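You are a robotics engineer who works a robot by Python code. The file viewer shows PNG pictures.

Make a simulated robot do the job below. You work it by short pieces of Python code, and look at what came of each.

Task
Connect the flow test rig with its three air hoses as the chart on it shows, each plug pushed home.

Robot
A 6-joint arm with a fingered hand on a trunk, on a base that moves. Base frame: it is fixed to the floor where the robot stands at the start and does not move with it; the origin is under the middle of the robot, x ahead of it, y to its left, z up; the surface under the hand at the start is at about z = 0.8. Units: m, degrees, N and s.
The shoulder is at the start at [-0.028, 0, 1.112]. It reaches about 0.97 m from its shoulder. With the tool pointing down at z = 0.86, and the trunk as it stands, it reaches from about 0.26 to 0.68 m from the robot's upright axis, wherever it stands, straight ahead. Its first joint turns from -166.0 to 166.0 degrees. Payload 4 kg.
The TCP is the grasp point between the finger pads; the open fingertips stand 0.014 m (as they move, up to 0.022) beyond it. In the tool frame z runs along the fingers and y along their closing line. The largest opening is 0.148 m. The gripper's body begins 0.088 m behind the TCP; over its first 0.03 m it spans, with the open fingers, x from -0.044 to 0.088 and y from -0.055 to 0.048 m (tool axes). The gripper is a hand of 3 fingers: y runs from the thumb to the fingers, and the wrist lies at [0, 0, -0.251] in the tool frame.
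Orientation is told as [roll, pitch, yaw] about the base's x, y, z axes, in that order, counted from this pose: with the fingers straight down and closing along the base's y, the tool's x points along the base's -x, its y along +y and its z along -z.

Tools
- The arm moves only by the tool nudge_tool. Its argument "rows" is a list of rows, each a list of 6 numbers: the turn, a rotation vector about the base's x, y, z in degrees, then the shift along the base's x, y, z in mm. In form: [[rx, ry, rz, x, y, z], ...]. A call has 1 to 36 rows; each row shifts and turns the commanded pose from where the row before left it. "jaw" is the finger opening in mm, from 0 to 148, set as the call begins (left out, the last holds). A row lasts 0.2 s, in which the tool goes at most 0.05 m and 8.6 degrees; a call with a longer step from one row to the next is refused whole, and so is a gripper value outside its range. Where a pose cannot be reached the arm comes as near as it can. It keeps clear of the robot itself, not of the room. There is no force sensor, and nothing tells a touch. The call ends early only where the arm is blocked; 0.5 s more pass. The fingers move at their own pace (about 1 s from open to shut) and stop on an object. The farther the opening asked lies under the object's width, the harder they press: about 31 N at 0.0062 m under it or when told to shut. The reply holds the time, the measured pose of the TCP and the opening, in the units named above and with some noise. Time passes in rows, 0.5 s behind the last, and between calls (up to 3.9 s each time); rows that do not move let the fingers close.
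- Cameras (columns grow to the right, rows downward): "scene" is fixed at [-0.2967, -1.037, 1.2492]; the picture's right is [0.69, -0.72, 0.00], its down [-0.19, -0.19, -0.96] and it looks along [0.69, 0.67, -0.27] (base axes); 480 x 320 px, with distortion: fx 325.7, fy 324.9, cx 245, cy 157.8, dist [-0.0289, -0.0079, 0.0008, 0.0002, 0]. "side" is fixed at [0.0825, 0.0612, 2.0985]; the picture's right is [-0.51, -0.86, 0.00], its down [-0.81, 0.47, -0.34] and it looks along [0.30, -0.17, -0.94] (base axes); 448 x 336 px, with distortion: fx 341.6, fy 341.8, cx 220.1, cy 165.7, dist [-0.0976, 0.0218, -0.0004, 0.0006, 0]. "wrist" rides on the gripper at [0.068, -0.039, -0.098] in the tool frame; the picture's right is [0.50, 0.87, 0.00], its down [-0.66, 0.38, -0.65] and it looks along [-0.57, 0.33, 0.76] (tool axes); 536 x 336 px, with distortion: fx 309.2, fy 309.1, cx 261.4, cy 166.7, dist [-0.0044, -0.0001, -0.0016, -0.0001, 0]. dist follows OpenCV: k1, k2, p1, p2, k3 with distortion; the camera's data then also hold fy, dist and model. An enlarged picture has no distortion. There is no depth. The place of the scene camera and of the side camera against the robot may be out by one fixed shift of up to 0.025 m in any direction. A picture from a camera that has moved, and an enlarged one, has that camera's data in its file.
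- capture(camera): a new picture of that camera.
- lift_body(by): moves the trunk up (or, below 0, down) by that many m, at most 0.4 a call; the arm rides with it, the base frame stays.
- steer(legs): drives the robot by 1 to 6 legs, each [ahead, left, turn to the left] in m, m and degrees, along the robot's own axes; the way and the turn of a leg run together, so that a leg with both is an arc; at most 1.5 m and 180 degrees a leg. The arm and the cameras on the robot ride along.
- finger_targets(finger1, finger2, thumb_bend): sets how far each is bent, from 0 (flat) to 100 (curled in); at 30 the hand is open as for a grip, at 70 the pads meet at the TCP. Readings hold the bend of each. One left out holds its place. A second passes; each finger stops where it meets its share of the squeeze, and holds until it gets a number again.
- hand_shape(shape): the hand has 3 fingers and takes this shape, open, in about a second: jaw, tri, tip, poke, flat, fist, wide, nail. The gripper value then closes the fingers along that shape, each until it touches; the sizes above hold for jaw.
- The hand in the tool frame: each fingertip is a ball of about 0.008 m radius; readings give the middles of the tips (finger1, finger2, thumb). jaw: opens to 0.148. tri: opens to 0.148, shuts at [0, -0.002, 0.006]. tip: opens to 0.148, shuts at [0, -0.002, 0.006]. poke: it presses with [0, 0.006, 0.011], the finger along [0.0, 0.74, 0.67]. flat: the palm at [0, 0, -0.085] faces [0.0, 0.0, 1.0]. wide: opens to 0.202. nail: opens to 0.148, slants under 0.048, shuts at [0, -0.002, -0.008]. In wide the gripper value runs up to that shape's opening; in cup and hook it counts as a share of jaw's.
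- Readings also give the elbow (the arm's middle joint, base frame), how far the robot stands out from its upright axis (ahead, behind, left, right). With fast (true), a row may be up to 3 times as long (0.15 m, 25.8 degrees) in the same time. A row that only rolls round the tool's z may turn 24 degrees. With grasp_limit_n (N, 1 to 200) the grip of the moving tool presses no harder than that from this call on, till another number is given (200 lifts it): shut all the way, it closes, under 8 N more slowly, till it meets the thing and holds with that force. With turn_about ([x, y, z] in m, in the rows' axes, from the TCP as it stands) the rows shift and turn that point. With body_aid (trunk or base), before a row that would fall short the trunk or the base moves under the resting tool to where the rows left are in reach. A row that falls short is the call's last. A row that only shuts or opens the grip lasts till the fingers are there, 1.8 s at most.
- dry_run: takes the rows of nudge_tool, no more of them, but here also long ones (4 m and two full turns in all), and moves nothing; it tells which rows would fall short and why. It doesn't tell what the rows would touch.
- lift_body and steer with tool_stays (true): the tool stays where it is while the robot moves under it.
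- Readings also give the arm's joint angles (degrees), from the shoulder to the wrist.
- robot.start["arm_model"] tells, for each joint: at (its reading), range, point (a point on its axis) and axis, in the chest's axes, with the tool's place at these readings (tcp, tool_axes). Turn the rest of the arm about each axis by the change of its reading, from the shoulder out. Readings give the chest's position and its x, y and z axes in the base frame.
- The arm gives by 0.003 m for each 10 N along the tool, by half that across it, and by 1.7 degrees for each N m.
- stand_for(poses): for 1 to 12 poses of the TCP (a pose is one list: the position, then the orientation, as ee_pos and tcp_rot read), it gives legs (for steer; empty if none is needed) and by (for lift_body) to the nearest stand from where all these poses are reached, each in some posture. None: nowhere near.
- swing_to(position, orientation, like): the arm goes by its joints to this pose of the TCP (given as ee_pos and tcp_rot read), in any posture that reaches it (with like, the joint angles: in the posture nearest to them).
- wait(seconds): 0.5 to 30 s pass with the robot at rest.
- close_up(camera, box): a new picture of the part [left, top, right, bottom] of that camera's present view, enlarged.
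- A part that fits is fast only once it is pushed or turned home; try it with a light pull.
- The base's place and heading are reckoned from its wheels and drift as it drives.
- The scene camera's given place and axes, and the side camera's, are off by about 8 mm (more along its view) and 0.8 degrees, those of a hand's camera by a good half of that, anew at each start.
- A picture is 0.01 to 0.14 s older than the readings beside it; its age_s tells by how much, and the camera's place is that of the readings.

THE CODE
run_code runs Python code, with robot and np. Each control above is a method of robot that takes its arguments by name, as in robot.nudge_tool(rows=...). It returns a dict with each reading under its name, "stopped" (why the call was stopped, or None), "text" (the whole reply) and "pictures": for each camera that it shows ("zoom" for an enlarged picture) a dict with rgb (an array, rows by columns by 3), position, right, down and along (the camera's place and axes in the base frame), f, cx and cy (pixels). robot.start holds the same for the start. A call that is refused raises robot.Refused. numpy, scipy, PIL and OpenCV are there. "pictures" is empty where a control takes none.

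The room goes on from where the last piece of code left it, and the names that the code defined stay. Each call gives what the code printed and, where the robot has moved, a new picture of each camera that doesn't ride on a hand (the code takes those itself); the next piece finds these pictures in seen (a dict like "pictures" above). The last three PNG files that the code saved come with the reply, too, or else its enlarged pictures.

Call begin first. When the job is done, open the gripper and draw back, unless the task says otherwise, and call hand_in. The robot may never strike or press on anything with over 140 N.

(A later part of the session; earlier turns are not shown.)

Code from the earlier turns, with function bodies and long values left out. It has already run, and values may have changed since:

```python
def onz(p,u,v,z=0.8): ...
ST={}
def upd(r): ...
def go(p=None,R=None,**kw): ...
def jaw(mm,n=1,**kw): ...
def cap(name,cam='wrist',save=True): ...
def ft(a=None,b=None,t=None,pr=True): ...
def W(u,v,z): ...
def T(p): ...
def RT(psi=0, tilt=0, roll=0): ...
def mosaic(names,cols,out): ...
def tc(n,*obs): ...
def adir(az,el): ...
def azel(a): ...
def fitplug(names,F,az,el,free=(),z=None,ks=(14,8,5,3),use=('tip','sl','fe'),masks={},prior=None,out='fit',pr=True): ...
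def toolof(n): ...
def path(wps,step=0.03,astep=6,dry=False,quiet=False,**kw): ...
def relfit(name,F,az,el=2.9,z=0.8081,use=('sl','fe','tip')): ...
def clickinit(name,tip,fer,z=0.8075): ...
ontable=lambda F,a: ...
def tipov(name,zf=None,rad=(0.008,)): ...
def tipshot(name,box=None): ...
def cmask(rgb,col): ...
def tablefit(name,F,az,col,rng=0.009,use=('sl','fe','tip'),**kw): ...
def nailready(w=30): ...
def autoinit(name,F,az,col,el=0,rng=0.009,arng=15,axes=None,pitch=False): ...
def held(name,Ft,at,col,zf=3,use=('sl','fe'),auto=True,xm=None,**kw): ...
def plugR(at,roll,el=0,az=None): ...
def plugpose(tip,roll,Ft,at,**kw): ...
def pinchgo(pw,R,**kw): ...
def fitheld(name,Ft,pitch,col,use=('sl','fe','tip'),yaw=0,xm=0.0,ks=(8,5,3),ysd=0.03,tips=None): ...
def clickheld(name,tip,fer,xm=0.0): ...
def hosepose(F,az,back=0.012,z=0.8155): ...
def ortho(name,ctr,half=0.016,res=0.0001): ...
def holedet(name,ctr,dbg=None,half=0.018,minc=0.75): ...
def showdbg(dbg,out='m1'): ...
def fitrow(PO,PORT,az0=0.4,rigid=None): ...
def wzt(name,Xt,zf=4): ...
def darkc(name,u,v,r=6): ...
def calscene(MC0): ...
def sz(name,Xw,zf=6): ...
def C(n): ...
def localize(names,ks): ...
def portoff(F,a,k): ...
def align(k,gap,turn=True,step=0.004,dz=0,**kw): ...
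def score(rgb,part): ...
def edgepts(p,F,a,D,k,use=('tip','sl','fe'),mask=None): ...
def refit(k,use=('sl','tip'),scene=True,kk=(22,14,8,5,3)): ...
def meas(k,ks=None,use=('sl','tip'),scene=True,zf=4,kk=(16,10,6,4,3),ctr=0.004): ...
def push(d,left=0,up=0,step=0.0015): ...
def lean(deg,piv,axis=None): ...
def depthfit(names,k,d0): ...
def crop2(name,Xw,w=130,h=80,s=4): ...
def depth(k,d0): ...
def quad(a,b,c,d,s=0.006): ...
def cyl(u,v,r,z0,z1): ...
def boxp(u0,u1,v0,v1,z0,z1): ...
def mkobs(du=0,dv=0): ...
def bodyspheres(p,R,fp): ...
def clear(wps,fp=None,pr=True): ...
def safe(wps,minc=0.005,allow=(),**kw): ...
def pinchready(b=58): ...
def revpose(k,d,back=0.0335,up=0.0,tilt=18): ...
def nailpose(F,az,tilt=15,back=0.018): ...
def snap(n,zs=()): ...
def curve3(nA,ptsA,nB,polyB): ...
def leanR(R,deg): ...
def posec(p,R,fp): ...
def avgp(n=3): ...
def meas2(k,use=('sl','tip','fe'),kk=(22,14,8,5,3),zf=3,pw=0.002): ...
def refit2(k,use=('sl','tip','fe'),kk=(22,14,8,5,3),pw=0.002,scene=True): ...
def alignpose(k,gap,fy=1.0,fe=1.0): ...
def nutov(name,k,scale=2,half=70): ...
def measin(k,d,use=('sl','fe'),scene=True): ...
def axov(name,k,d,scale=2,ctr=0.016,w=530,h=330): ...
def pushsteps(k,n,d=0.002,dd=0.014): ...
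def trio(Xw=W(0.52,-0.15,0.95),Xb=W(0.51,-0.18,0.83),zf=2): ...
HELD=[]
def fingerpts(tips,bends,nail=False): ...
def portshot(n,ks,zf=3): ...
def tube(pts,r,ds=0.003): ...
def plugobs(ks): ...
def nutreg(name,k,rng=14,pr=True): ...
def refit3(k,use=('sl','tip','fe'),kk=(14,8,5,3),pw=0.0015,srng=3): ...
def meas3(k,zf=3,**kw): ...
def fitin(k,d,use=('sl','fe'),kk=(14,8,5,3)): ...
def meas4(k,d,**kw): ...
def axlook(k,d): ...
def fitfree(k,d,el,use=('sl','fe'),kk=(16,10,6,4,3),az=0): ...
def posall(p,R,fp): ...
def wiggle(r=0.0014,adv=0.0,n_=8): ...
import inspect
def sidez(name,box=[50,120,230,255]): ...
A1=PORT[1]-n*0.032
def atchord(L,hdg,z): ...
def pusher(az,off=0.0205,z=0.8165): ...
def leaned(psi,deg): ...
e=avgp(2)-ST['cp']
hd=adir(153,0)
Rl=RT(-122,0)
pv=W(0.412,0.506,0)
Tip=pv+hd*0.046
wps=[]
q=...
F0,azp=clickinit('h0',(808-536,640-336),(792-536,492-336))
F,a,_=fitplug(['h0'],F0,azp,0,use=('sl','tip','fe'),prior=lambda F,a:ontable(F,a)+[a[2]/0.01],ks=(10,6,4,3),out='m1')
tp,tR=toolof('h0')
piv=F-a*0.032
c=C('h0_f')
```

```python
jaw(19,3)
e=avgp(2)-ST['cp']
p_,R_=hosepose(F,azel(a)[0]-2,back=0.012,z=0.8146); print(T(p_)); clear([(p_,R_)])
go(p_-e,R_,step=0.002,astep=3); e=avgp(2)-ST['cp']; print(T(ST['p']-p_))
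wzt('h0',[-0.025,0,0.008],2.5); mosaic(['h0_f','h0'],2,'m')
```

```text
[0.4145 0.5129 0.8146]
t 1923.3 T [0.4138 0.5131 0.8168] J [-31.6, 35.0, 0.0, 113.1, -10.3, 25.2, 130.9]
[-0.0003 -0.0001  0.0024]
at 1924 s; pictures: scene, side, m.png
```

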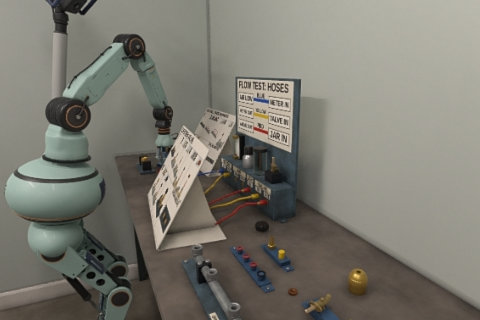

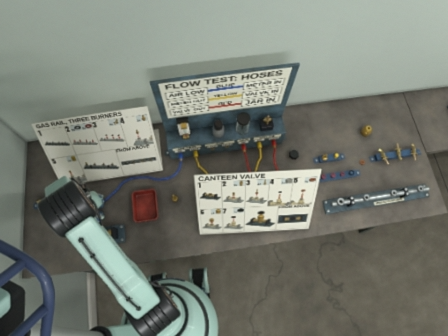

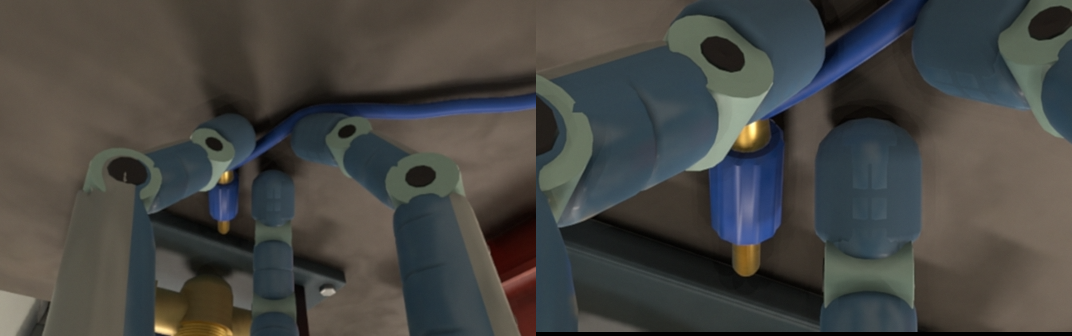

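```python
F0,azp=clickinit('h0',(745-536,268),(750-536,118)); print(T(F0),azp)
F,a,_=fitplug(['h0'],F0,azp,0,use=('sl','tip'),prior=lambda F,a:ontable(F,a)+[a[2]/0.01],ks=(10,6,4,3),out='m1')
tp,tR=toolof('h0'); piv=F-a*0.032; print('pivot',T(piv),'tip',T(F+a*0.016),'in tool',(tR.T@(piv-tp)*1000).round(1),(tR.T@(F+a*0.016-tp)*1000).round(1),T(tp),T(avgp(3)))
```

```text
[0.3638 0.5122 0.8075] -156.11090495946237
F [0.3649 0.5129 0.8073] az,el [-155.19   -0.02] med 0.28 {}
pivot [0.394  0.5264 0.8073] tip [0.3504 0.5062 0.8073] in tool [-18.1 -15.8   9.2] [-61.6   4.6   9.3] [0.412  0.5105 0.8165] [0.414  0.5128 0.8168]
at 1926 s; pictures: scene, side, m1.png
```

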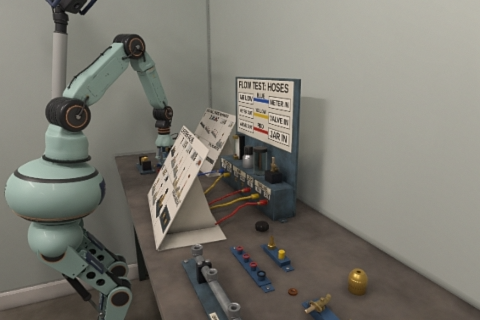

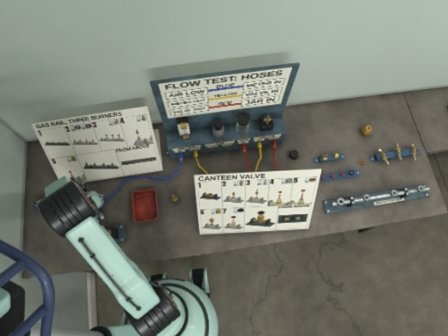

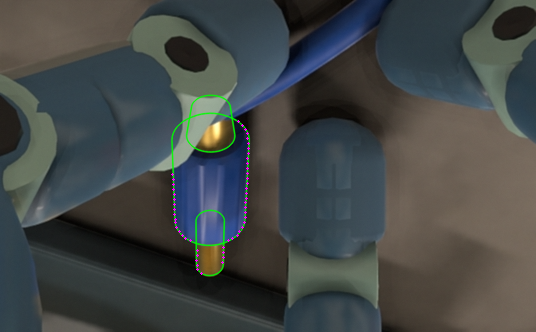

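```python
e=avgp(2)-ST['cp']; Rg=RT(-116,0); pg=piv+W(0,-0.003,0)-adir(154,0)*0.015+Rg[:,1]*0.002; pg[2]=0.8143; clear([(pg,Rg)])
go(pg-e,Rg,step=0.002,astep=3); print(T(avgp(2)-pg))
wzt('h0',[-0.025,0,0.008],2.5); mosaic(['h0_f','h0'],2,'m')
```

```text
clearance mm {'valve': (14, 'finger')}
t 1929.2 T [0.4072 0.5154 0.8138] J [-32.3, 34.9, 0.0, 113.9, -11.3, 24.5, 158.7]
[ 0.0009  0.0006 -0.0008]
at 1930 s; pictures: scene, side, m.png
```

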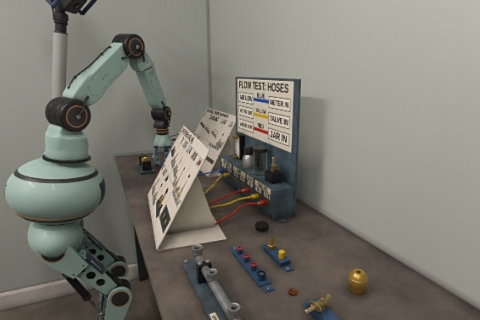

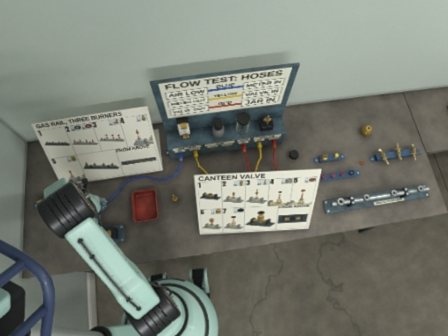

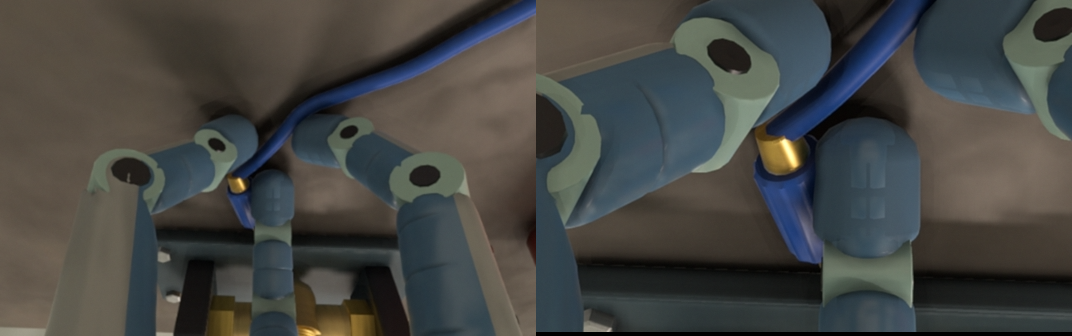

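```python
jaw(8,3,grasp_limit_n=20); ft(69,69,70); ft(None,None,72); upd(robot.wait(seconds=0.5)); print(ST['r']['fingertips'],ST['r']['bend'])
wzt('h0',[-0.025,0,0.008],2.5); mosaic(['h0_f','h0'],2,'m')
```

```text
(69, 69, 70) 0.0054 [67.0, 68.0, 69.0] [[0.0112, 0.0076, 0.006], [-0.0091, 0.0071, 0.0061], [-0.0001, -0.0107, 0.0076]] None
(None, None, 72) 0.0057 [67.0, 68.0, 69.0] [[0.012, 0.0102, 0.0063], [-0.0091, 0.0071, 0.0061], [-0.0002, -0.0075, 0.0057]] None
[[0.0108, 0.0104, 0.0046], [-0.0093, 0.0064, 0.006], [0.0003, -0.009, 0.0059]] [67.0, 68.0, 69.0]
at 1934 s; pictures: scene, side, m.png
```

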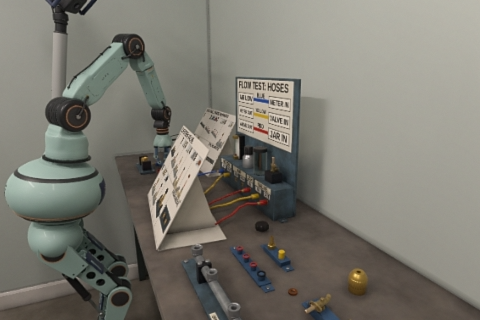

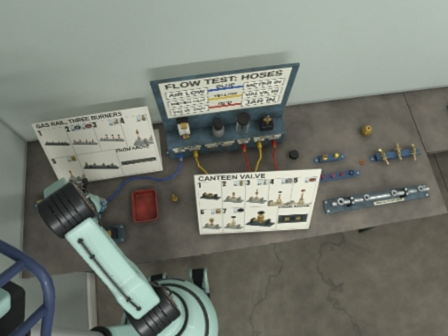

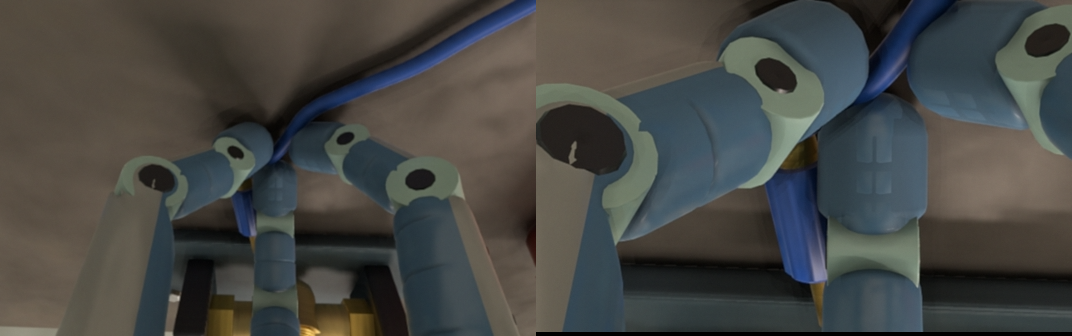

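```python
go(ST['cp']+W(0.012,-0.003,0.025),None,step=0.005); go(ST['cp']+W(0.012,-0.003,0.05),None,step=0.008); upd(robot.wait(seconds=1))
wzt('g2',[-0.012,-0.0,0.02],2.5); sz('g3',ST['p']-[0,0,0.02],6); mosaic(['g2_f','g2','g3'],2,'m'); print(ST['r']['fingertips'],ST['r']['bend'])
HELD[:]=[(-0.017,-0.002,0.02+s,0.008) for s in(0,0.012,0.024,0.036)]
carry=[(W(0.44,0.46,0.98),RT(-112,0)),(W(0.445,0.38,1.08),RT(-105,0)),(W(0.45,0.27,1.15),RT(-95,0)),(W(0.455,0.16,1.175),RT(-80,0)),(W(0.475,0.05,1.165),RT(-55,0)),(W(0.505,-0.04,1.12),RT(-25,0)),(W(0.515,-0.10,1.05),RT(0,0)),(W(0.515,-0.13,0.98),RT(15,0)),(W(0.515,-0.13,0.935),RT(30,0))]
for p_,_ in carry: print(T(p_),np.linalg.norm(p_-A1).round(3))
clear(carry); path(carry,dry=True)
```

```text
t 1936.1 T [0.4172 0.5113 0.8389] J [-31.5, 32.2, 0.0, 112.9, -9.6, 28.0, 155.9]
t 1938.0 T [0.4291 0.5088 0.8869] J [-30.9, 27.0, 0.0, 111.0, -7.8, 35.0, 153.2]
[[0.0111, 0.0081, 0.0053], [-0.0091, 0.0064, 0.0072], [-0.0001, -0.0098, 0.0062]] [67.0, 68.0, 69.0]
[0.44 0.46 0.98] 0.347
[0.445 0.38  1.08 ] 0.337
[0.45 0.27 1.15] 0.337
[0.455 0.16  1.175] 0.34
[0.475 0.05  1.165] 0.343
[ 0.505 -0.04   1.12 ] 0.34
[ 0.515 -0.1    1.05 ] 0.331
[ 0.515 -0.13   0.98 ] 0.321
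[ 0.515 -0.13   0.935] 0.305
clearance mm {'sign': (16, 'camera'), 'yhose': (18, 'finger')}
every row is in reach
at 1943 s; pictures: scene, side, m.png
```

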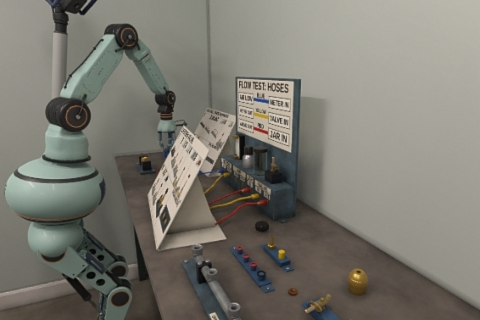

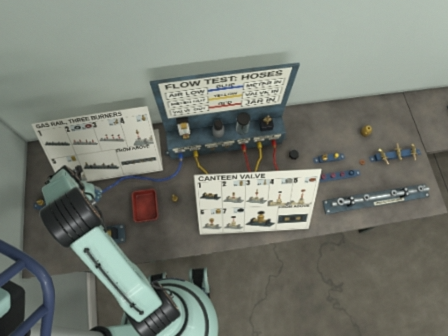

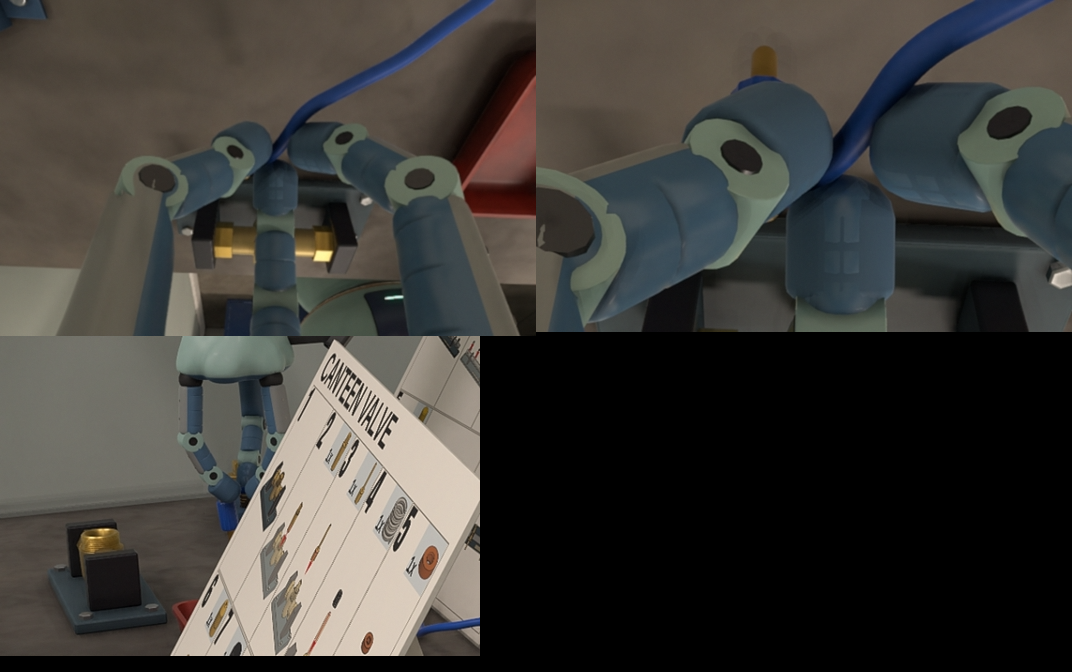

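```python
path(carry[:2],step=0.01,astep=4); upd(robot.wait(seconds=0.5)); sidez('g0',[110,110,250,215]); sz('g1',W(0.5,0.2,1.0),2.5)
path(carry[2:4],step=0.01,astep=4); upd(robot.wait(seconds=0.5)); sidez('g2',[110,110,250,215]); sz('g3',W(0.5,0.12,1.02),2.5)
mosaic(['g0','g1','g2','g3'],2,'m'); print(ST['r']['fingertips'],ST['r']['bend'])
```

```text
t 1951.7 T [0.4482 0.3776 1.08  ] J [-15.3, 4.6, 0.0, 106.9, -2.3, 60.5, 121.3]
t 1959.5 T [0.4583 0.1587 1.1775] J [16.5, 2.4, 0.0, 93.3, 2.6, 76.4, 63.3]
[[0.0111, 0.0081, 0.0053], [-0.0091, 0.0064, 0.0072], [-0.0001, -0.0098, 0.0062]] [67.0, 68.0, 69.0]
at 1961 s; pictures: scene, side, m.png
```

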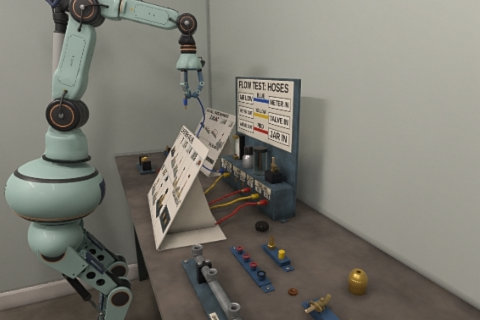

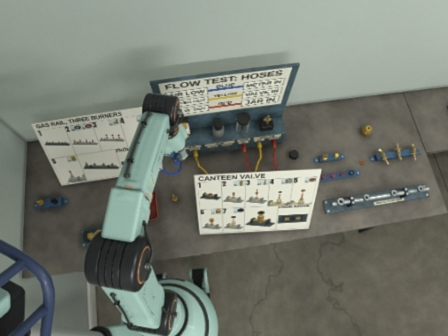

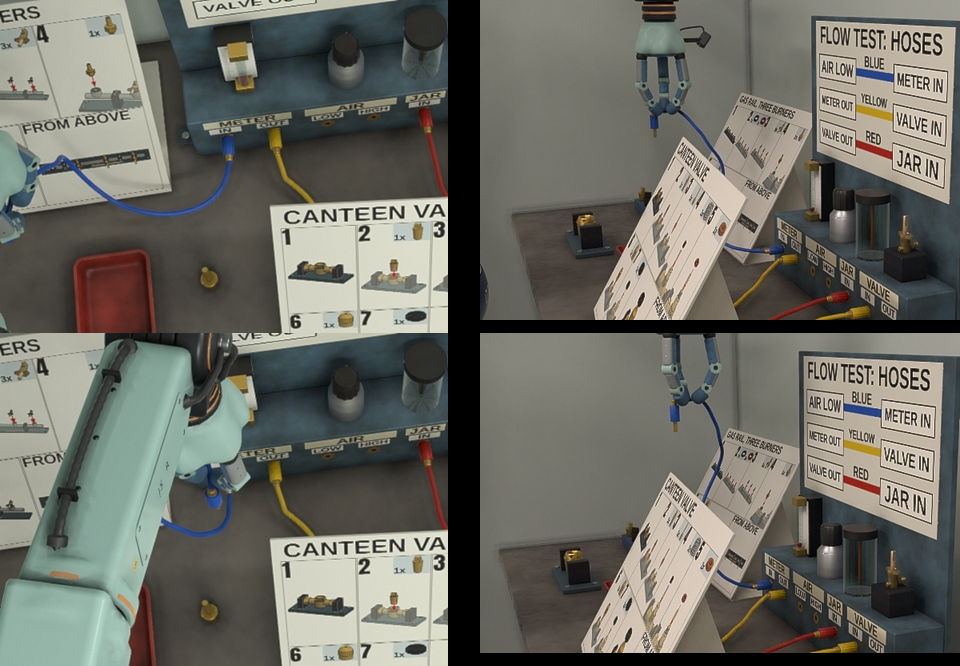

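```python
c2=[(W(0.475,0.05,1.175),RT(-55,0)),(W(0.505,-0.05,1.13),RT(-25,0))]
safe(c2,step=0.01,astep=4); upd(robot.wait(seconds=0.5)); sidez('g0',[140,110,280,215]); sz('g1',W(0.5,0.05,1.0),2.5)
c3=[(W(0.515,-0.12,1.06),RT(0,0)),(W(0.515,-0.16,0.985),RT(10,0))]
safe(c3,step=0.01,astep=4); upd(robot.wait(seconds=0.5)); sidez('g2',[140,110,280,215]); sz('g3',W(0.5,-0.03,0.93),2.5)
mosaic(['g0','g1','g2','g3'],2,'m'); print(ST['r']['fingertips'],ST['r']['bend'],np.linalg.norm(ST['p']-A1))
```

```text
every row is in reach
t 1966.4 T [ 0.5082 -0.0533  1.1309] J [36.4, 26.3, 0.0, 66.9, 5.2, 80.0, -11.6]
every row is in reach
t 1973.3 T [ 0.5176 -0.1635  0.9849] J [42.7, 46.0, 0.0, 56.6, 5.8, 71.4, -53.9]
[[0.0104, 0.0084, 0.0052], [-0.0089, 0.0078, 0.0076], [-0.0001, -0.0098, 0.0062]] [68.0, 67.0, 69.0] 0.3525056712534747
at 1975 s; pictures: scene, side, m.png
```

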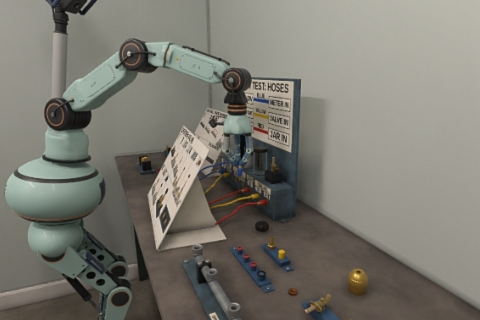

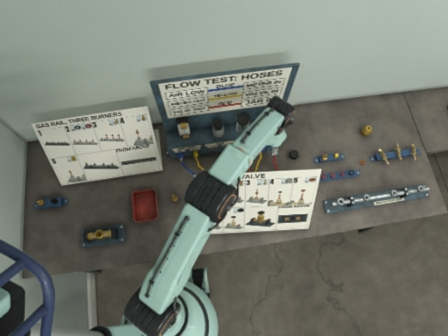

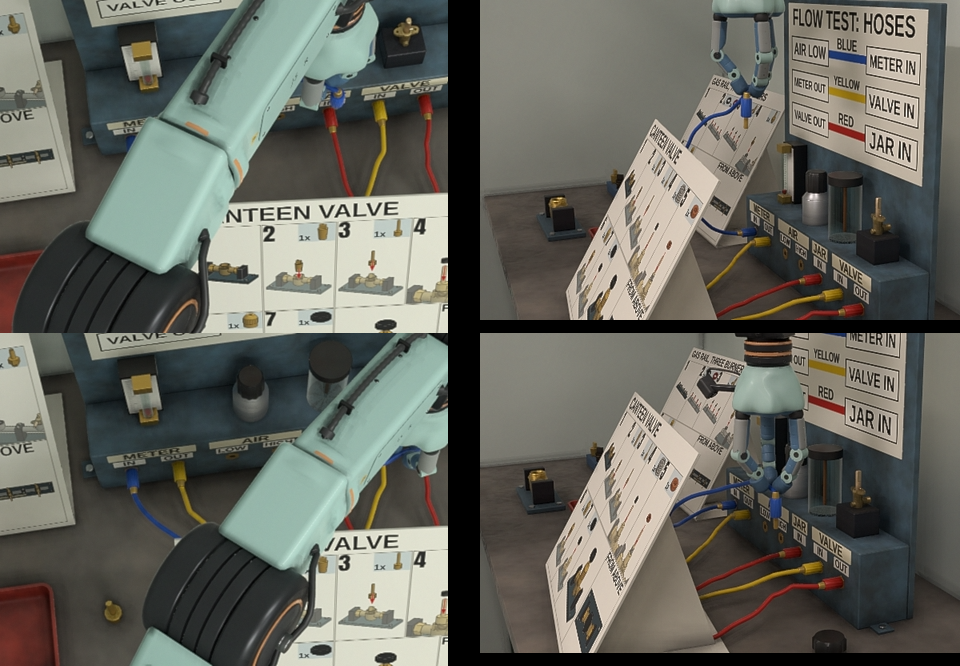

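```python
c4=[(W(0.52,-0.16,0.94),RT(40,0)),(W(0.52,-0.11,0.925),RT(75,0))]
safe(c4,step=0.008,astep=4,allow=('yhose',)); upd(robot.wait(seconds=0.5)); sidez('g0',[140,110,280,215]); sz('g1',W(0.5,-0.03,0.88),4)
c5=[(W(0.52,-0.05,0.915),RT(92,0))]
safe(c5,step=0.008,astep=4); upd(robot.wait(seconds=0.5)); cap('g2',save=False); sz('g3',W(0.5,-0.03,0.87),4)
mosaic(['g0','g1','g2','g3'],2,'m'); print(ST['r']['fingertips'],ST['r']['bend'],np.linalg.norm(ST['p']-A1))
```

```text
clearance mm {'sign': (16, 'camera'), 'shelf': (24, 'finger'), 'yhose': (15, 'finger')}
every row is in reach
t 1980.8 T [ 0.5237 -0.1115  0.925 ] J [38.2, 44.0, 0.0, 70.2, 5.7, 59.3, -115.7]
clearance mm {'sign': (24, 'camera'), 'shelf': (24, 'finger'), 'plugs': (20, 'finger')}
every row is in reach
t 1984.9 T [ 0.5214 -0.0508  0.9142] J [33.6, 38.9, 0.0, 81.4, 5.8, 52.8, -128.7]
[[0.0121, 0.0086, 0.0038], [-0.01, 0.0075, 0.0073], [-0.0009, -0.009, 0.0061]] [68.0, 67.0, 69.0] 0.22377694052682007
at 1987 s; pictures: scene, side, m.png
```

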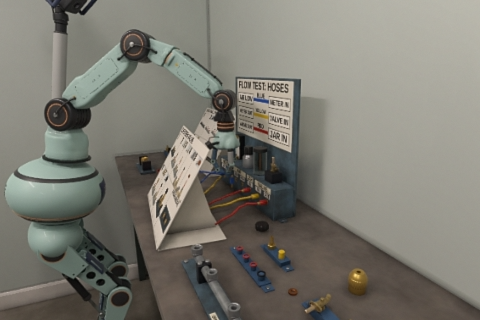

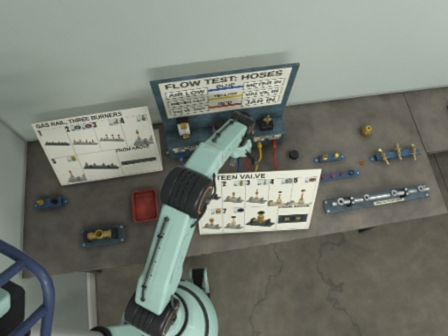

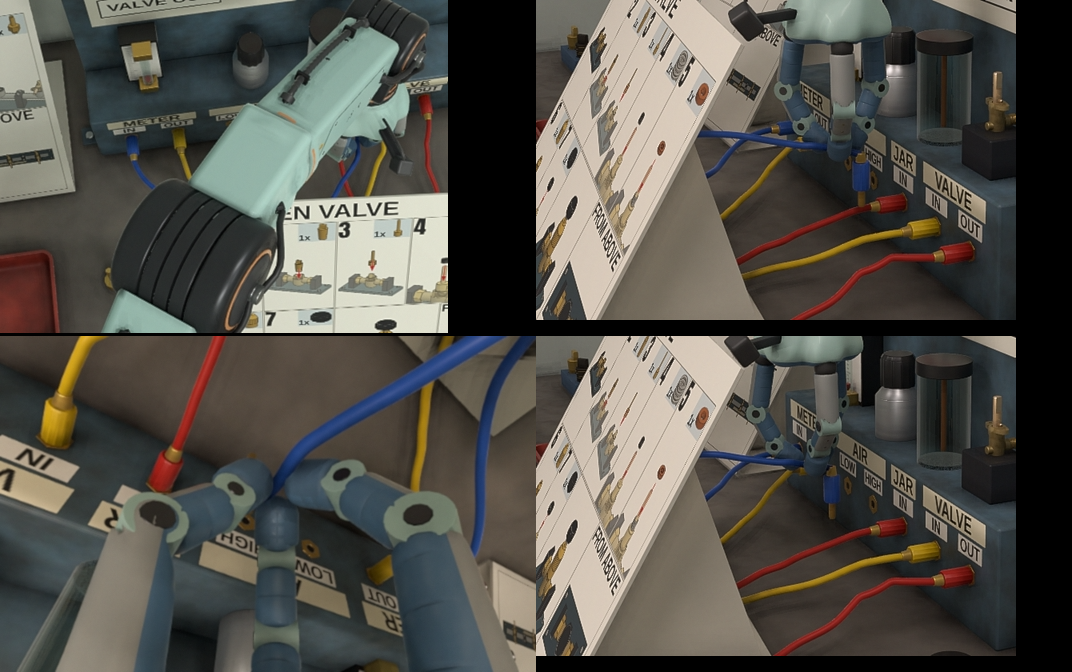

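```python
e=avgp(2)-ST['cp']; print(T(e)); hd=adir(27,0); Rl=RT(118,0); pv=W(0.514,-0.030,0); Tip=pv+hd*0.046
HELD[:]=[]
wps=[]
q=Tip-hd*0.016+Rl[:,1]*0.002; q[2]=0.885; wps.append((q-e,Rl))
for th in (0,15,30,45,60,75,87):
    t=np.radians(th); q=Tip-hd*(0.016+0.047*np.sin(t))+Rl[:,1]*0.002; q[2]=0.8125+0.046*np.cos(t); wps.append((q-e,Rl))
clear([(p_+e,R_) for p_,R_ in wps]); path(wps,dry=True)
path(wps[:1],step=0.005,astep=3); upd(robot.wait(seconds=1.5)); sz('g0',ST['p']-[0,0,0.02],5)
path(wps[1:5],step=0.005); sz('g1',ST['p']-[0,0,0.0],5)
path(wps[5:],step=0.004); upd(robot.wait(seconds=0.5)); wzt('g2',[-0.025,0,0.008],2.5); print(T(avgp(2)))
mosaic(['g0','g1','g2_f','g2'],2,'m'); print(ST['r']['fingertips'])
```

```text
[ 0.0013 -0.0011 -0.0009]
clearance mm {'rig': (15, 'finger'), 'shelf': (22, 'palm')}
every row is in reach
t 1992.4 T [ 0.5421 -0.0166  0.8869] J [29.4, 41.0, 0.0, 82.0, 5.0, 50.0, -149.9]
t 1997.7 T [ 0.5114 -0.0308  0.8481] J [31.8, 42.7, 0.0, 87.0, 6.0, 43.5, -153.5]
t 2000.5 T [ 0.4995 -0.0373  0.8182] J [32.8, 45.2, 0.0, 88.3, 6.7, 39.7, -155.2]
[ 0.4995 -0.0371  0.8178]
[[0.0121, 0.0086, 0.0038], [-0.0105, 0.008, 0.0068], [-0.0009, -0.009, 0.0061]]
at 2002 s; pictures: scene, side, m.png
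```

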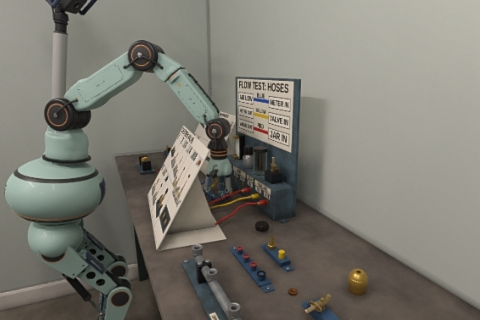

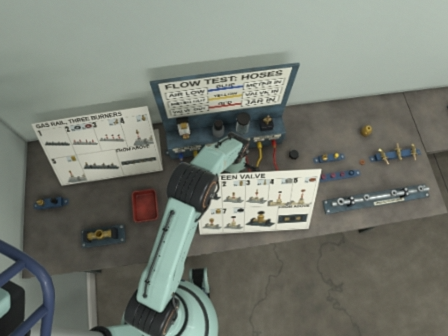

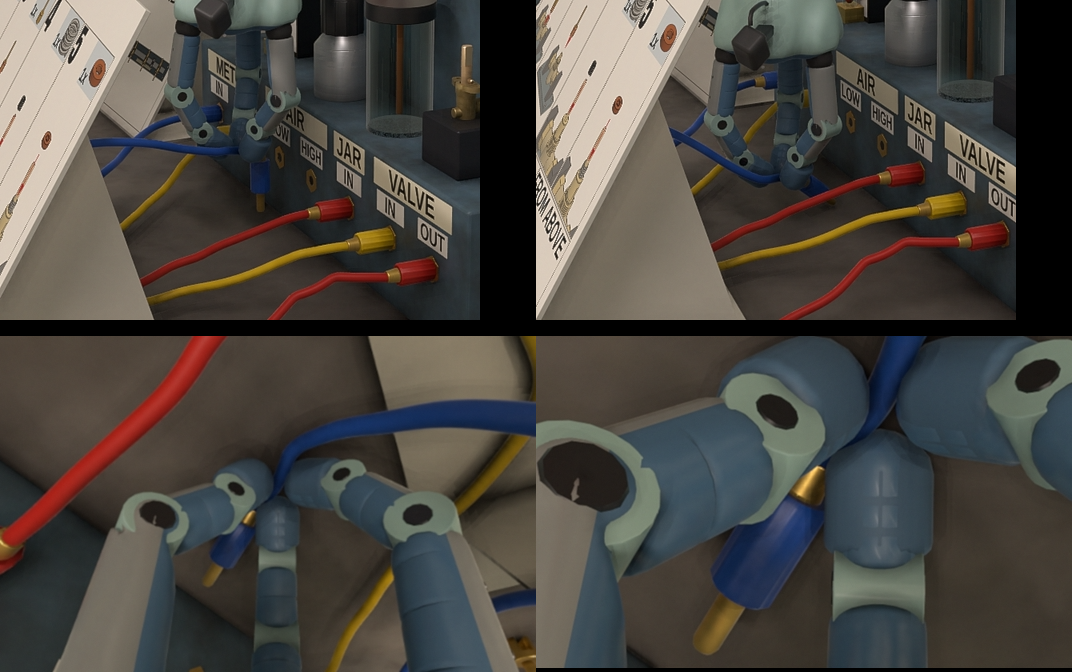

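```python
def tfit(name,F,a,ks=(14,8,5,3),use=('sl','tip','fe'),out=None):
    F,a,_=fitplug([name],F,azel(a)[0],0,use=use,prior=lambda F,a:ontable(F,a)+[a[2]/0.01],ks=ks,out=out,pr=False)
    tp,tR=toolof(name); pv=F-a*0.032; at=tR.T@a
    print('pivot',T(pv),'az %.1f'%azel(a)[0],'| in tool',(tR.T@(pv-tp)*1000).round(1),'ang %.1f'%np.degrees(np.arctan2(at[1],-at[0])),'tcp',T(tp)); return F,a
F0,azp=clickinit('g2',(706-536,642-336),(818-536,466-336)); F,a=tfit('g2',F0,adir(azp,0))
go(ST['cp']+[0,0,-0.0028],None,step=0.001); print(T(avgp(2)))
ft(None,None,68); wzt('g0',[-0.025,0,0.008],2.5); F,a=tfit('g0',F,a)
ft(None,None,66); wzt('g1',[-0.025,0,0.008],2.5); F,a=tfit('g1',F,a)
mosaic(['o_g2','o_g0','g1_f','o_g1'],2,'m')
```

```text
pivot [ 0.5193 -0.0279  0.8062] az 30.2 | in tool [-23.3  -0.8  12.5] ang 2.7 tcp [ 0.4983 -0.0379  0.8188]
t 2003.0 T [ 0.4989 -0.0384  0.8162] J [32.8, 45.5, 0.0, 88.3, 6.8, 39.4, -155.3]
[ 0.5001 -0.0371  0.8149]
(None, None, 68) 0.0058 [68.0, 69.0, 69.0] [[0.0102, 0.0092, 0.0039], [-0.0062, 0.0099, 0.0054], [0.0001, -0.008, 0.0056]] None
pivot [ 0.5258 -0.0295  0.8073] az 33.4 | in tool [-27.7  -5.7   8.1] ang 5.9 tcp [ 0.4986 -0.0372  0.8155]
(None, None, 66) 0.0131 [67.0, 70.0, 66.0] [[0.0117, 0.0086, 0.0051], [-0.0068, 0.0039, 0.0061], [-0.0001, -0.0172, 0.0056]] None
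pivot [ 0.5258 -0.0295  0.8073] az 33.4 | in tool [-27.8  -3.6   7.9] ang 5.9 tcp [ 0.4994 -0.0391  0.8153]
at 2008 s; pictures: scene, side, m.png
```

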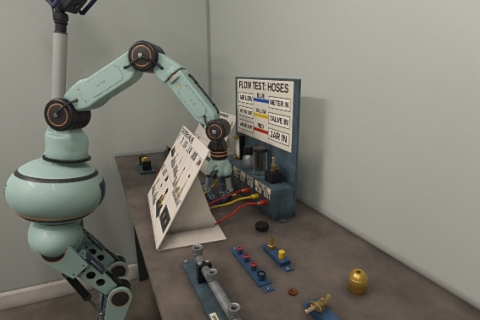

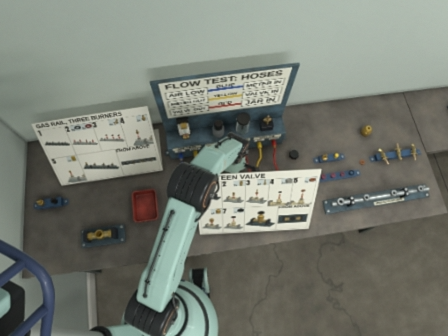

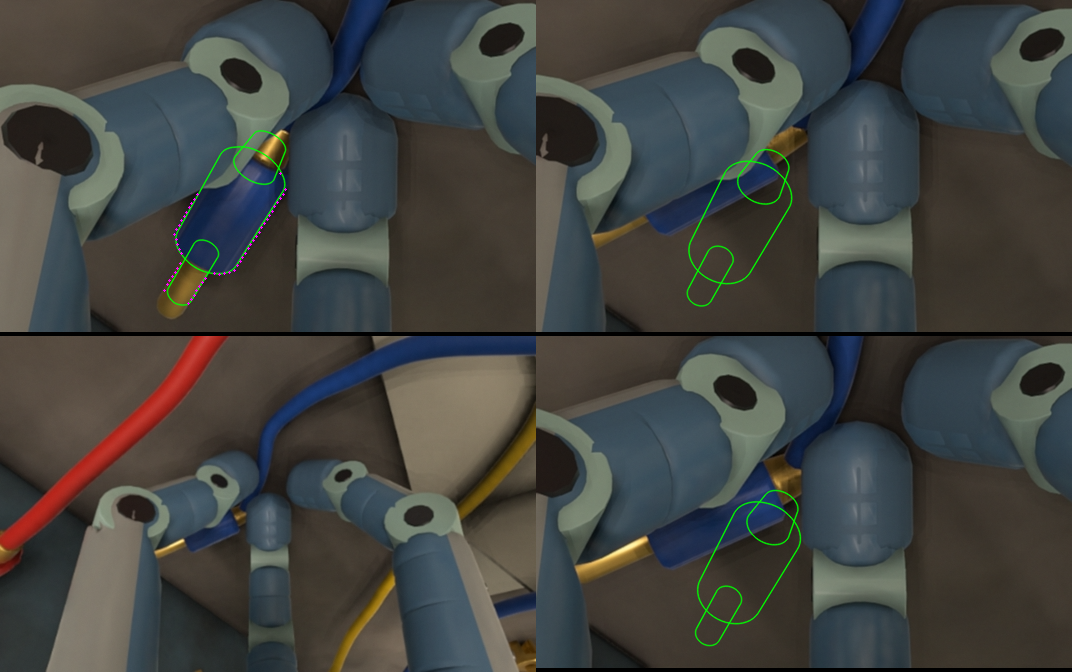

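```python
c=C('g1'); f_=onz(c,657-536,549-336,0.8074); r_=onz(c,797-536,468-336,0.8074); a0=(f_-r_)/np.linalg.norm(f_-r_); print(np.linalg.norm(f_-r_),azel(a0))
F,a=tfit('g1',f_,a0,ks=(10,6,4,3)); sz('g3',ST['p']+W(0.02,0,0),6); mosaic(['o_g1','g3'],2,'m')
c=C('g1_f'); print([T(onz(c,u,v-336,z))[:3].round(4).tolist() for u,v,z in [(263,480,0.807),(268,430,0.81),(300,395,0.815),(370,360,0.82)]])
```

```text
0.037895954497013426 (np.float64(5.062486820887935), np.float64(0.0))
pivot [ 0.5078 -0.0398  0.8073] az 9.0 | in tool [-7.1 -4.5  7.9] ang -18.6 tcp [ 0.4994 -0.0391  0.8153]
[[0.5006, -0.0462, 0.807], [0.4857, -0.0664, 0.81], [0.469, -0.0737, 0.815], [0.4467, -0.074, 0.82]]
at 2008 s; pictures: m.png
```

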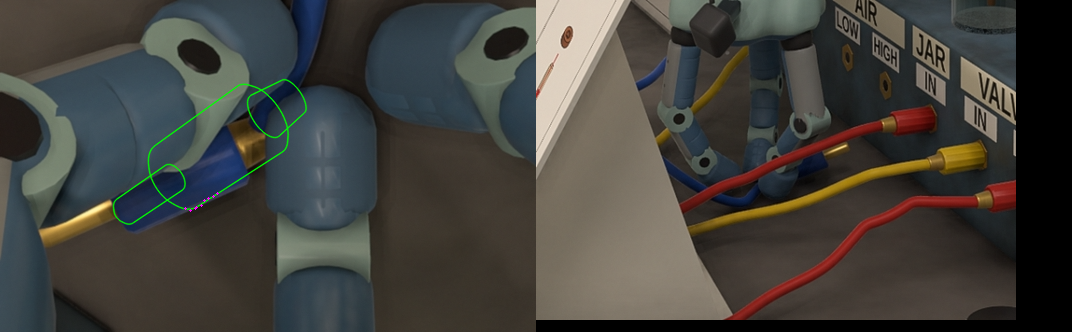

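```python
f_=tc('sleeve front',('g1',118,211),('g3',826-536,156))
tp,tR=toolof('g1'); r_=onz(C('g1'),262,133,0.804); a0=(f_-r_); print(np.linalg.norm(a0),azel(a0),T(r_)); a0/=np.linalg.norm(a0)
F,a,_=fitplug(['g1','g3'],f_,*azel(a0),use=('sl','tip'),ks=(6,4,3),out='m',prior=lambda F_,a_:(F_-a_*0.032-r_)/0.002)
pv=F-a*0.032; print(T(pv),(tR.T@(pv-tp)*1000).round(1),(tR.T@a).round(2))
```

```text
sleeve front [ 0.5495 -0.0381  0.8142] [0.0002, 0.0002]
0.03211391593928379 (np.float64(-9.835156118180773), np.float64(18.512775043602655)) [ 0.5195 -0.0329  0.804 ]
F [ 0.5471 -0.0402  0.8164] az,el [-7.61 17.56] med 0.39 {}
[ 0.5169 -0.0362  0.8068] [-16.9  -5.4   8.4] [-0.78 -0.55 -0.3 ]
at 2008 s; pictures: m.png
```

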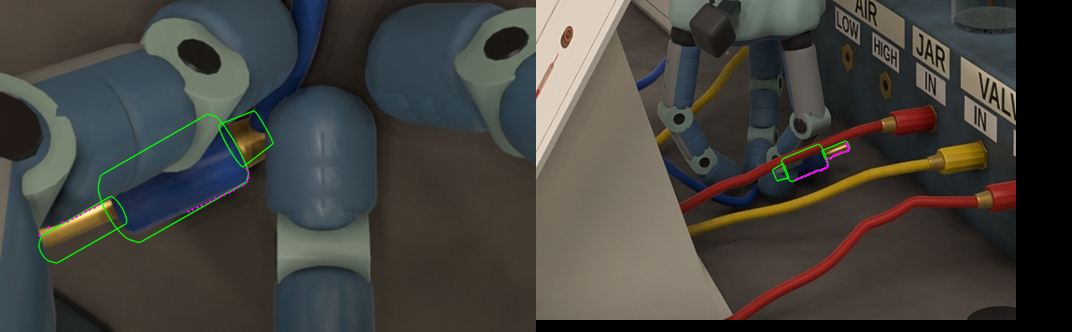

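```python
ft(67,67,None); jaw0=ST['r']['fingertips']
go(ST['cp']+adir(28,0)*0.0065+[0,0,-0.0005],None,step=0.0015); print(T(avgp(2)))
wzt('g1',[-0.025,0,0.008],2.5); sz('g3',ST['p']+W(0.02,0,0),6); mosaic(['g1_f','g1','g3'],2,'m'); print(ST['r']['fingertips'])
```

```text
(67, 67, None) 0.0105 [67.0, 65.0, 66.0] [[0.012, 0.0073, 0.0061], [-0.0133, 0.008, 0.0056], [-0.0008, -0.0158, 0.006]] None
t 2010.7 T [ 0.5032 -0.0341  0.8154] J [32.2, 45.8, 0.0, 87.7, 6.5, 39.8, -154.4]
[ 0.5036 -0.0359  0.8155]
[[0.0119, 0.0055, 0.0062], [-0.0113, 0.0051, 0.0063], [0.0003, -0.0179, 0.0049]]
at 2012 s; pictures: scene, side, m.png
```

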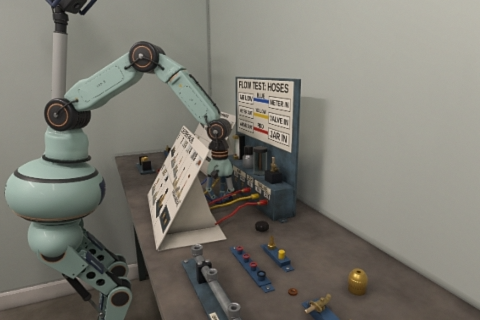

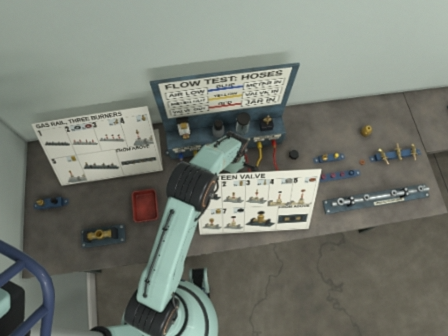

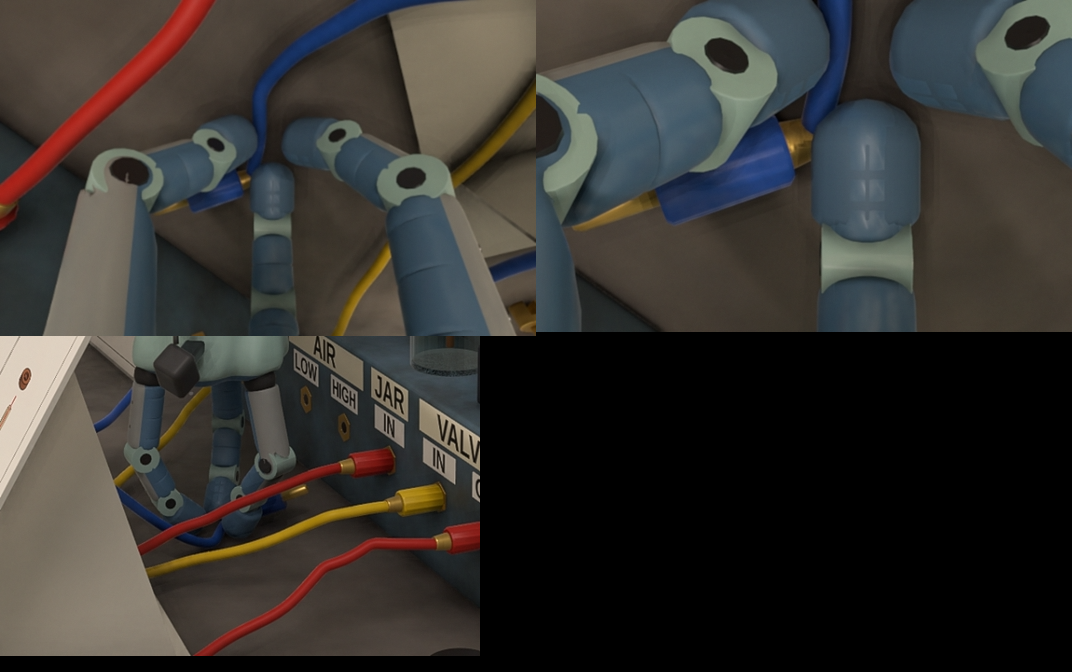

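```python
go(ST['cp']+adir(28,0)*0.0015+[0,0,-0.0008],None,step=0.001)
ft(69,69,None); ft(None,None,72); upd(robot.wait(seconds=0.5)); print(ST['r']['fingertips'],ST['r']['bend'])
wzt('g0',[-0.025,0,0.008],2.5); sz('g1',ST['p']+W(0.02,0,0),6)
go(ST['cp']+W(0,0.008,0.03),None,step=0.004); upd(robot.wait(seconds=1)); print(ST['r']['fingertips'],ST['r']['bend'])
wzt('g2',[-0.025,0,0.008],2.5); sz('g3',ST['p']+W(0.02,0,0),6); mosaic(['g0','g1','g2','g3'],2,'m')
```

```text
t 2013.0 T [ 0.5057 -0.0314  0.8149] J [32.0, 45.8, 0.0, 87.6, 6.5, 39.9, -154.3]
(69, 69, None) 0.008 [69.0, 69.0, 65.0] [[0.0083, 0.0045, 0.0057], [-0.0074, 0.006, 0.0061], [0.0002, -0.0166, 0.0056]] None
(None, None, 72) 0.0018 [68.0, 68.0, 70.0] [[0.0082, 0.0067, 0.0059], [-0.0085, 0.0075, 0.0064], [-0.001, -0.0068, 0.0061]] None
[[0.0082, 0.0067, 0.0059], [-0.0085, 0.0075, 0.0064], [0.0002, -0.0074, 0.006]] [68.0, 68.0, 70.0]
t 2017.8 T [ 0.5064 -0.0254  0.8431] J [31.6, 42.4, 0.0, 88.7, 6.1, 42.1, -153.4]
[[0.0077, 0.0055, 0.0059], [-0.0073, 0.0085, 0.0054], [0.0001, -0.0089, 0.0059]] [69.0, 68.0, 69.0]
at 2019 s; pictures: scene, side, m.png
```

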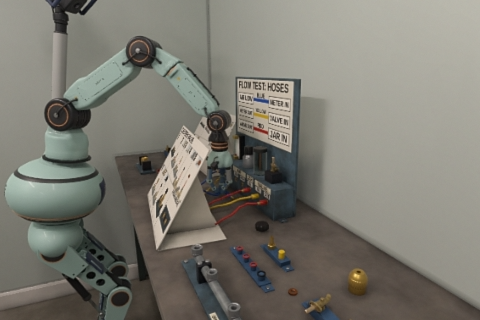

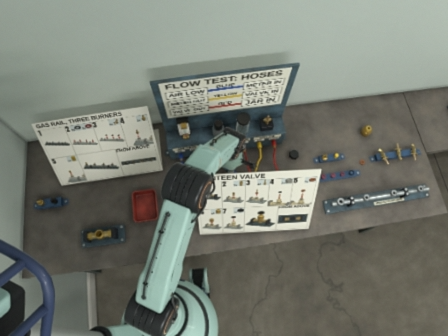

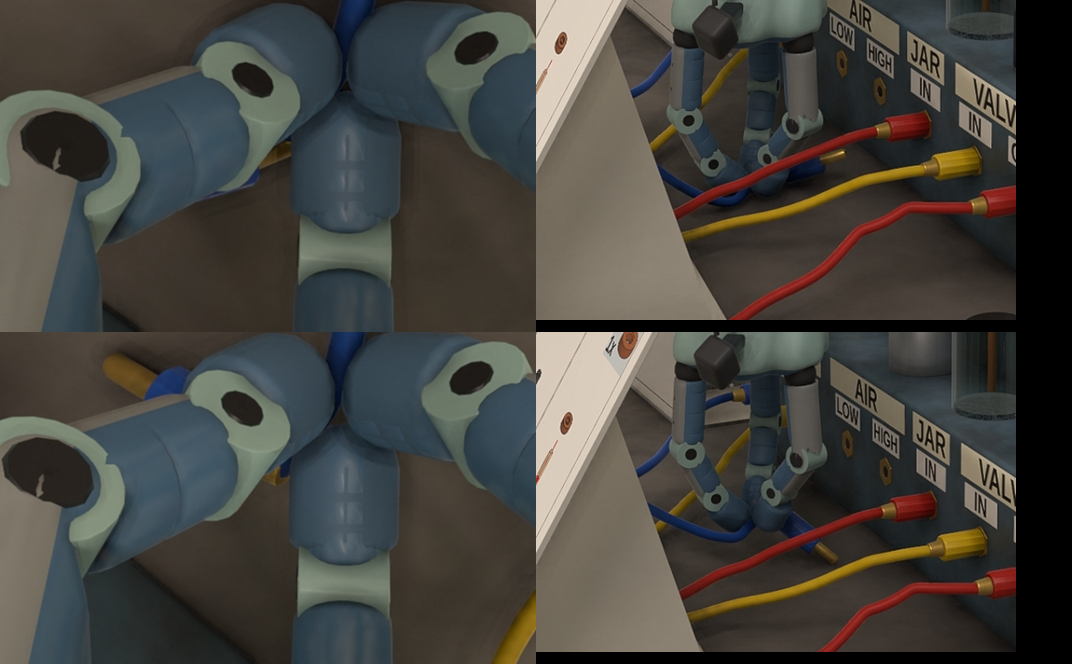

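```python
HELD[:]=[(-0.012,-0.002,0.02+s,0.008) for s in(0,0.012,0.024,0.034)]
go(ST['cp']+W(0.008,0.0,0.04),None,step=0.006)
w=[(W(0.525,0.0,0.90),RT(105,0)),(W(0.52,0.055,0.905),RT(92,0))]
safe(w,step=0.006,astep=3); upd(robot.wait(seconds=1)); cap('g0',save=False); sz('g1',W(0.5,0.03,0.87),4); sidez('g2',[140,110,280,215])
mosaic(['g0','g1','g2'],2,'m'); print(ST['r']['fingertips'],ST['r']['bend'])
```

```text
t 2020.9 T [ 0.5147 -0.0251  0.8825] J [31.5, 39.3, 0.0, 86.8, 5.5, 47.0, -152.5]
every row is in reach
t 2025.3 T [0.5234 0.0521 0.9061] J [24.0, 33.1, 0.0, 93.6, 4.3, 46.0, -118.5]
[[0.0077, 0.0055, 0.0059], [-0.0099, 0.0061, 0.0061], [0.0003, -0.0062, 0.0044]] [69.0, 69.0, 70.0]
at 2026 s; pictures: scene, side, m.png
```

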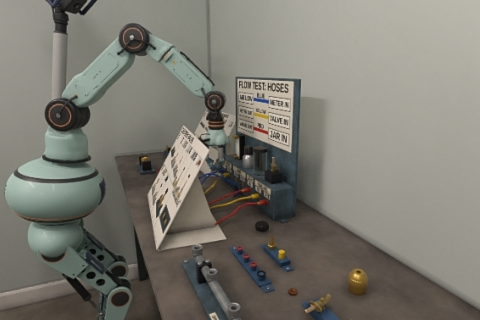

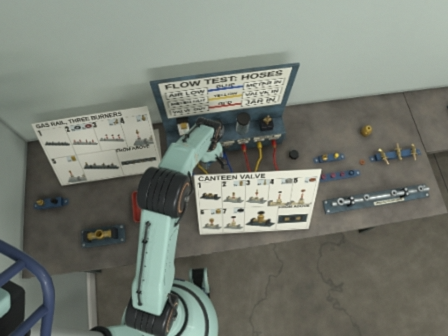

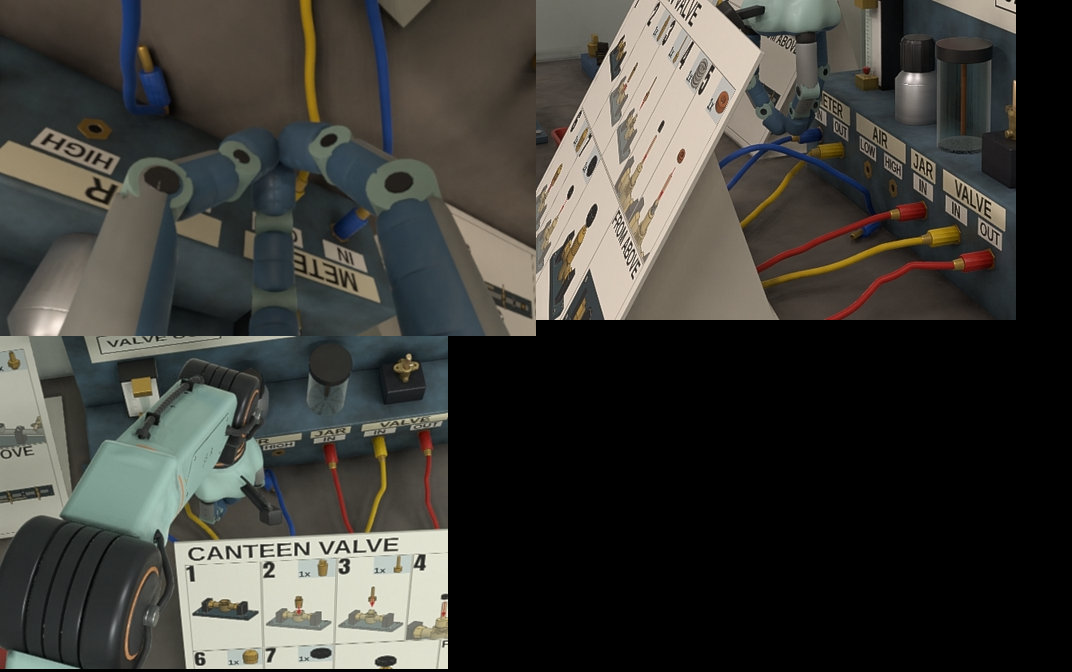

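```python
HELD[:]=[]; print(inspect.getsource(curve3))
jaw(25,2,grasp_limit_n=200)
safe([(W(0.52,0.05,0.93),RT(80,0))],step=0.01); upd(robot.wait(seconds=0.5)); cap('v0',save=False); sz('v1',W(0.52,0.0,0.85),6)
safe([(W(0.52,0.0,0.95),RT(10,0))],step=0.01,astep=7); upd(robot.wait(seconds=0.5)); cap('v2',save=False); sidez('v3',[160,125,260,200])
mosaic(['v0','v1','v2','v3'],2,'m')
```

```text
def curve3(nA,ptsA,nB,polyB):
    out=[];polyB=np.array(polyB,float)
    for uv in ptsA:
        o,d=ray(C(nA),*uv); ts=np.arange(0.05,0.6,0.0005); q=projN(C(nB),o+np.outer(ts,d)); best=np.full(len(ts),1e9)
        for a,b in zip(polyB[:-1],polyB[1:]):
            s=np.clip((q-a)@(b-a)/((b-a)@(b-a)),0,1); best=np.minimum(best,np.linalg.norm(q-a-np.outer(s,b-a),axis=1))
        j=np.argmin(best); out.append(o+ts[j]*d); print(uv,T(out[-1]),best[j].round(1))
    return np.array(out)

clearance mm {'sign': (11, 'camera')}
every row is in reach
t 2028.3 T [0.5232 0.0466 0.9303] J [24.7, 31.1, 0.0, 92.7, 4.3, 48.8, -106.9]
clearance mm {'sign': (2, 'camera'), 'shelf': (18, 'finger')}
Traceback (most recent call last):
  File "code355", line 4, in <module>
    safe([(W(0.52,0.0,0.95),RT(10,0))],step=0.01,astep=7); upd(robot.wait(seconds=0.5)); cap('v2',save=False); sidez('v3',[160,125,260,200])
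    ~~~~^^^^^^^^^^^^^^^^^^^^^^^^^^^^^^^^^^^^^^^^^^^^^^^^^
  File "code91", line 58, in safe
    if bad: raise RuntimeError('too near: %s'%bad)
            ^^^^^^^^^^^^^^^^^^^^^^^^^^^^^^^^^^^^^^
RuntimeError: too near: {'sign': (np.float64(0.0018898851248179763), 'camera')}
at 2029 s; pictures: scene, side, 3285_zoom.png
```

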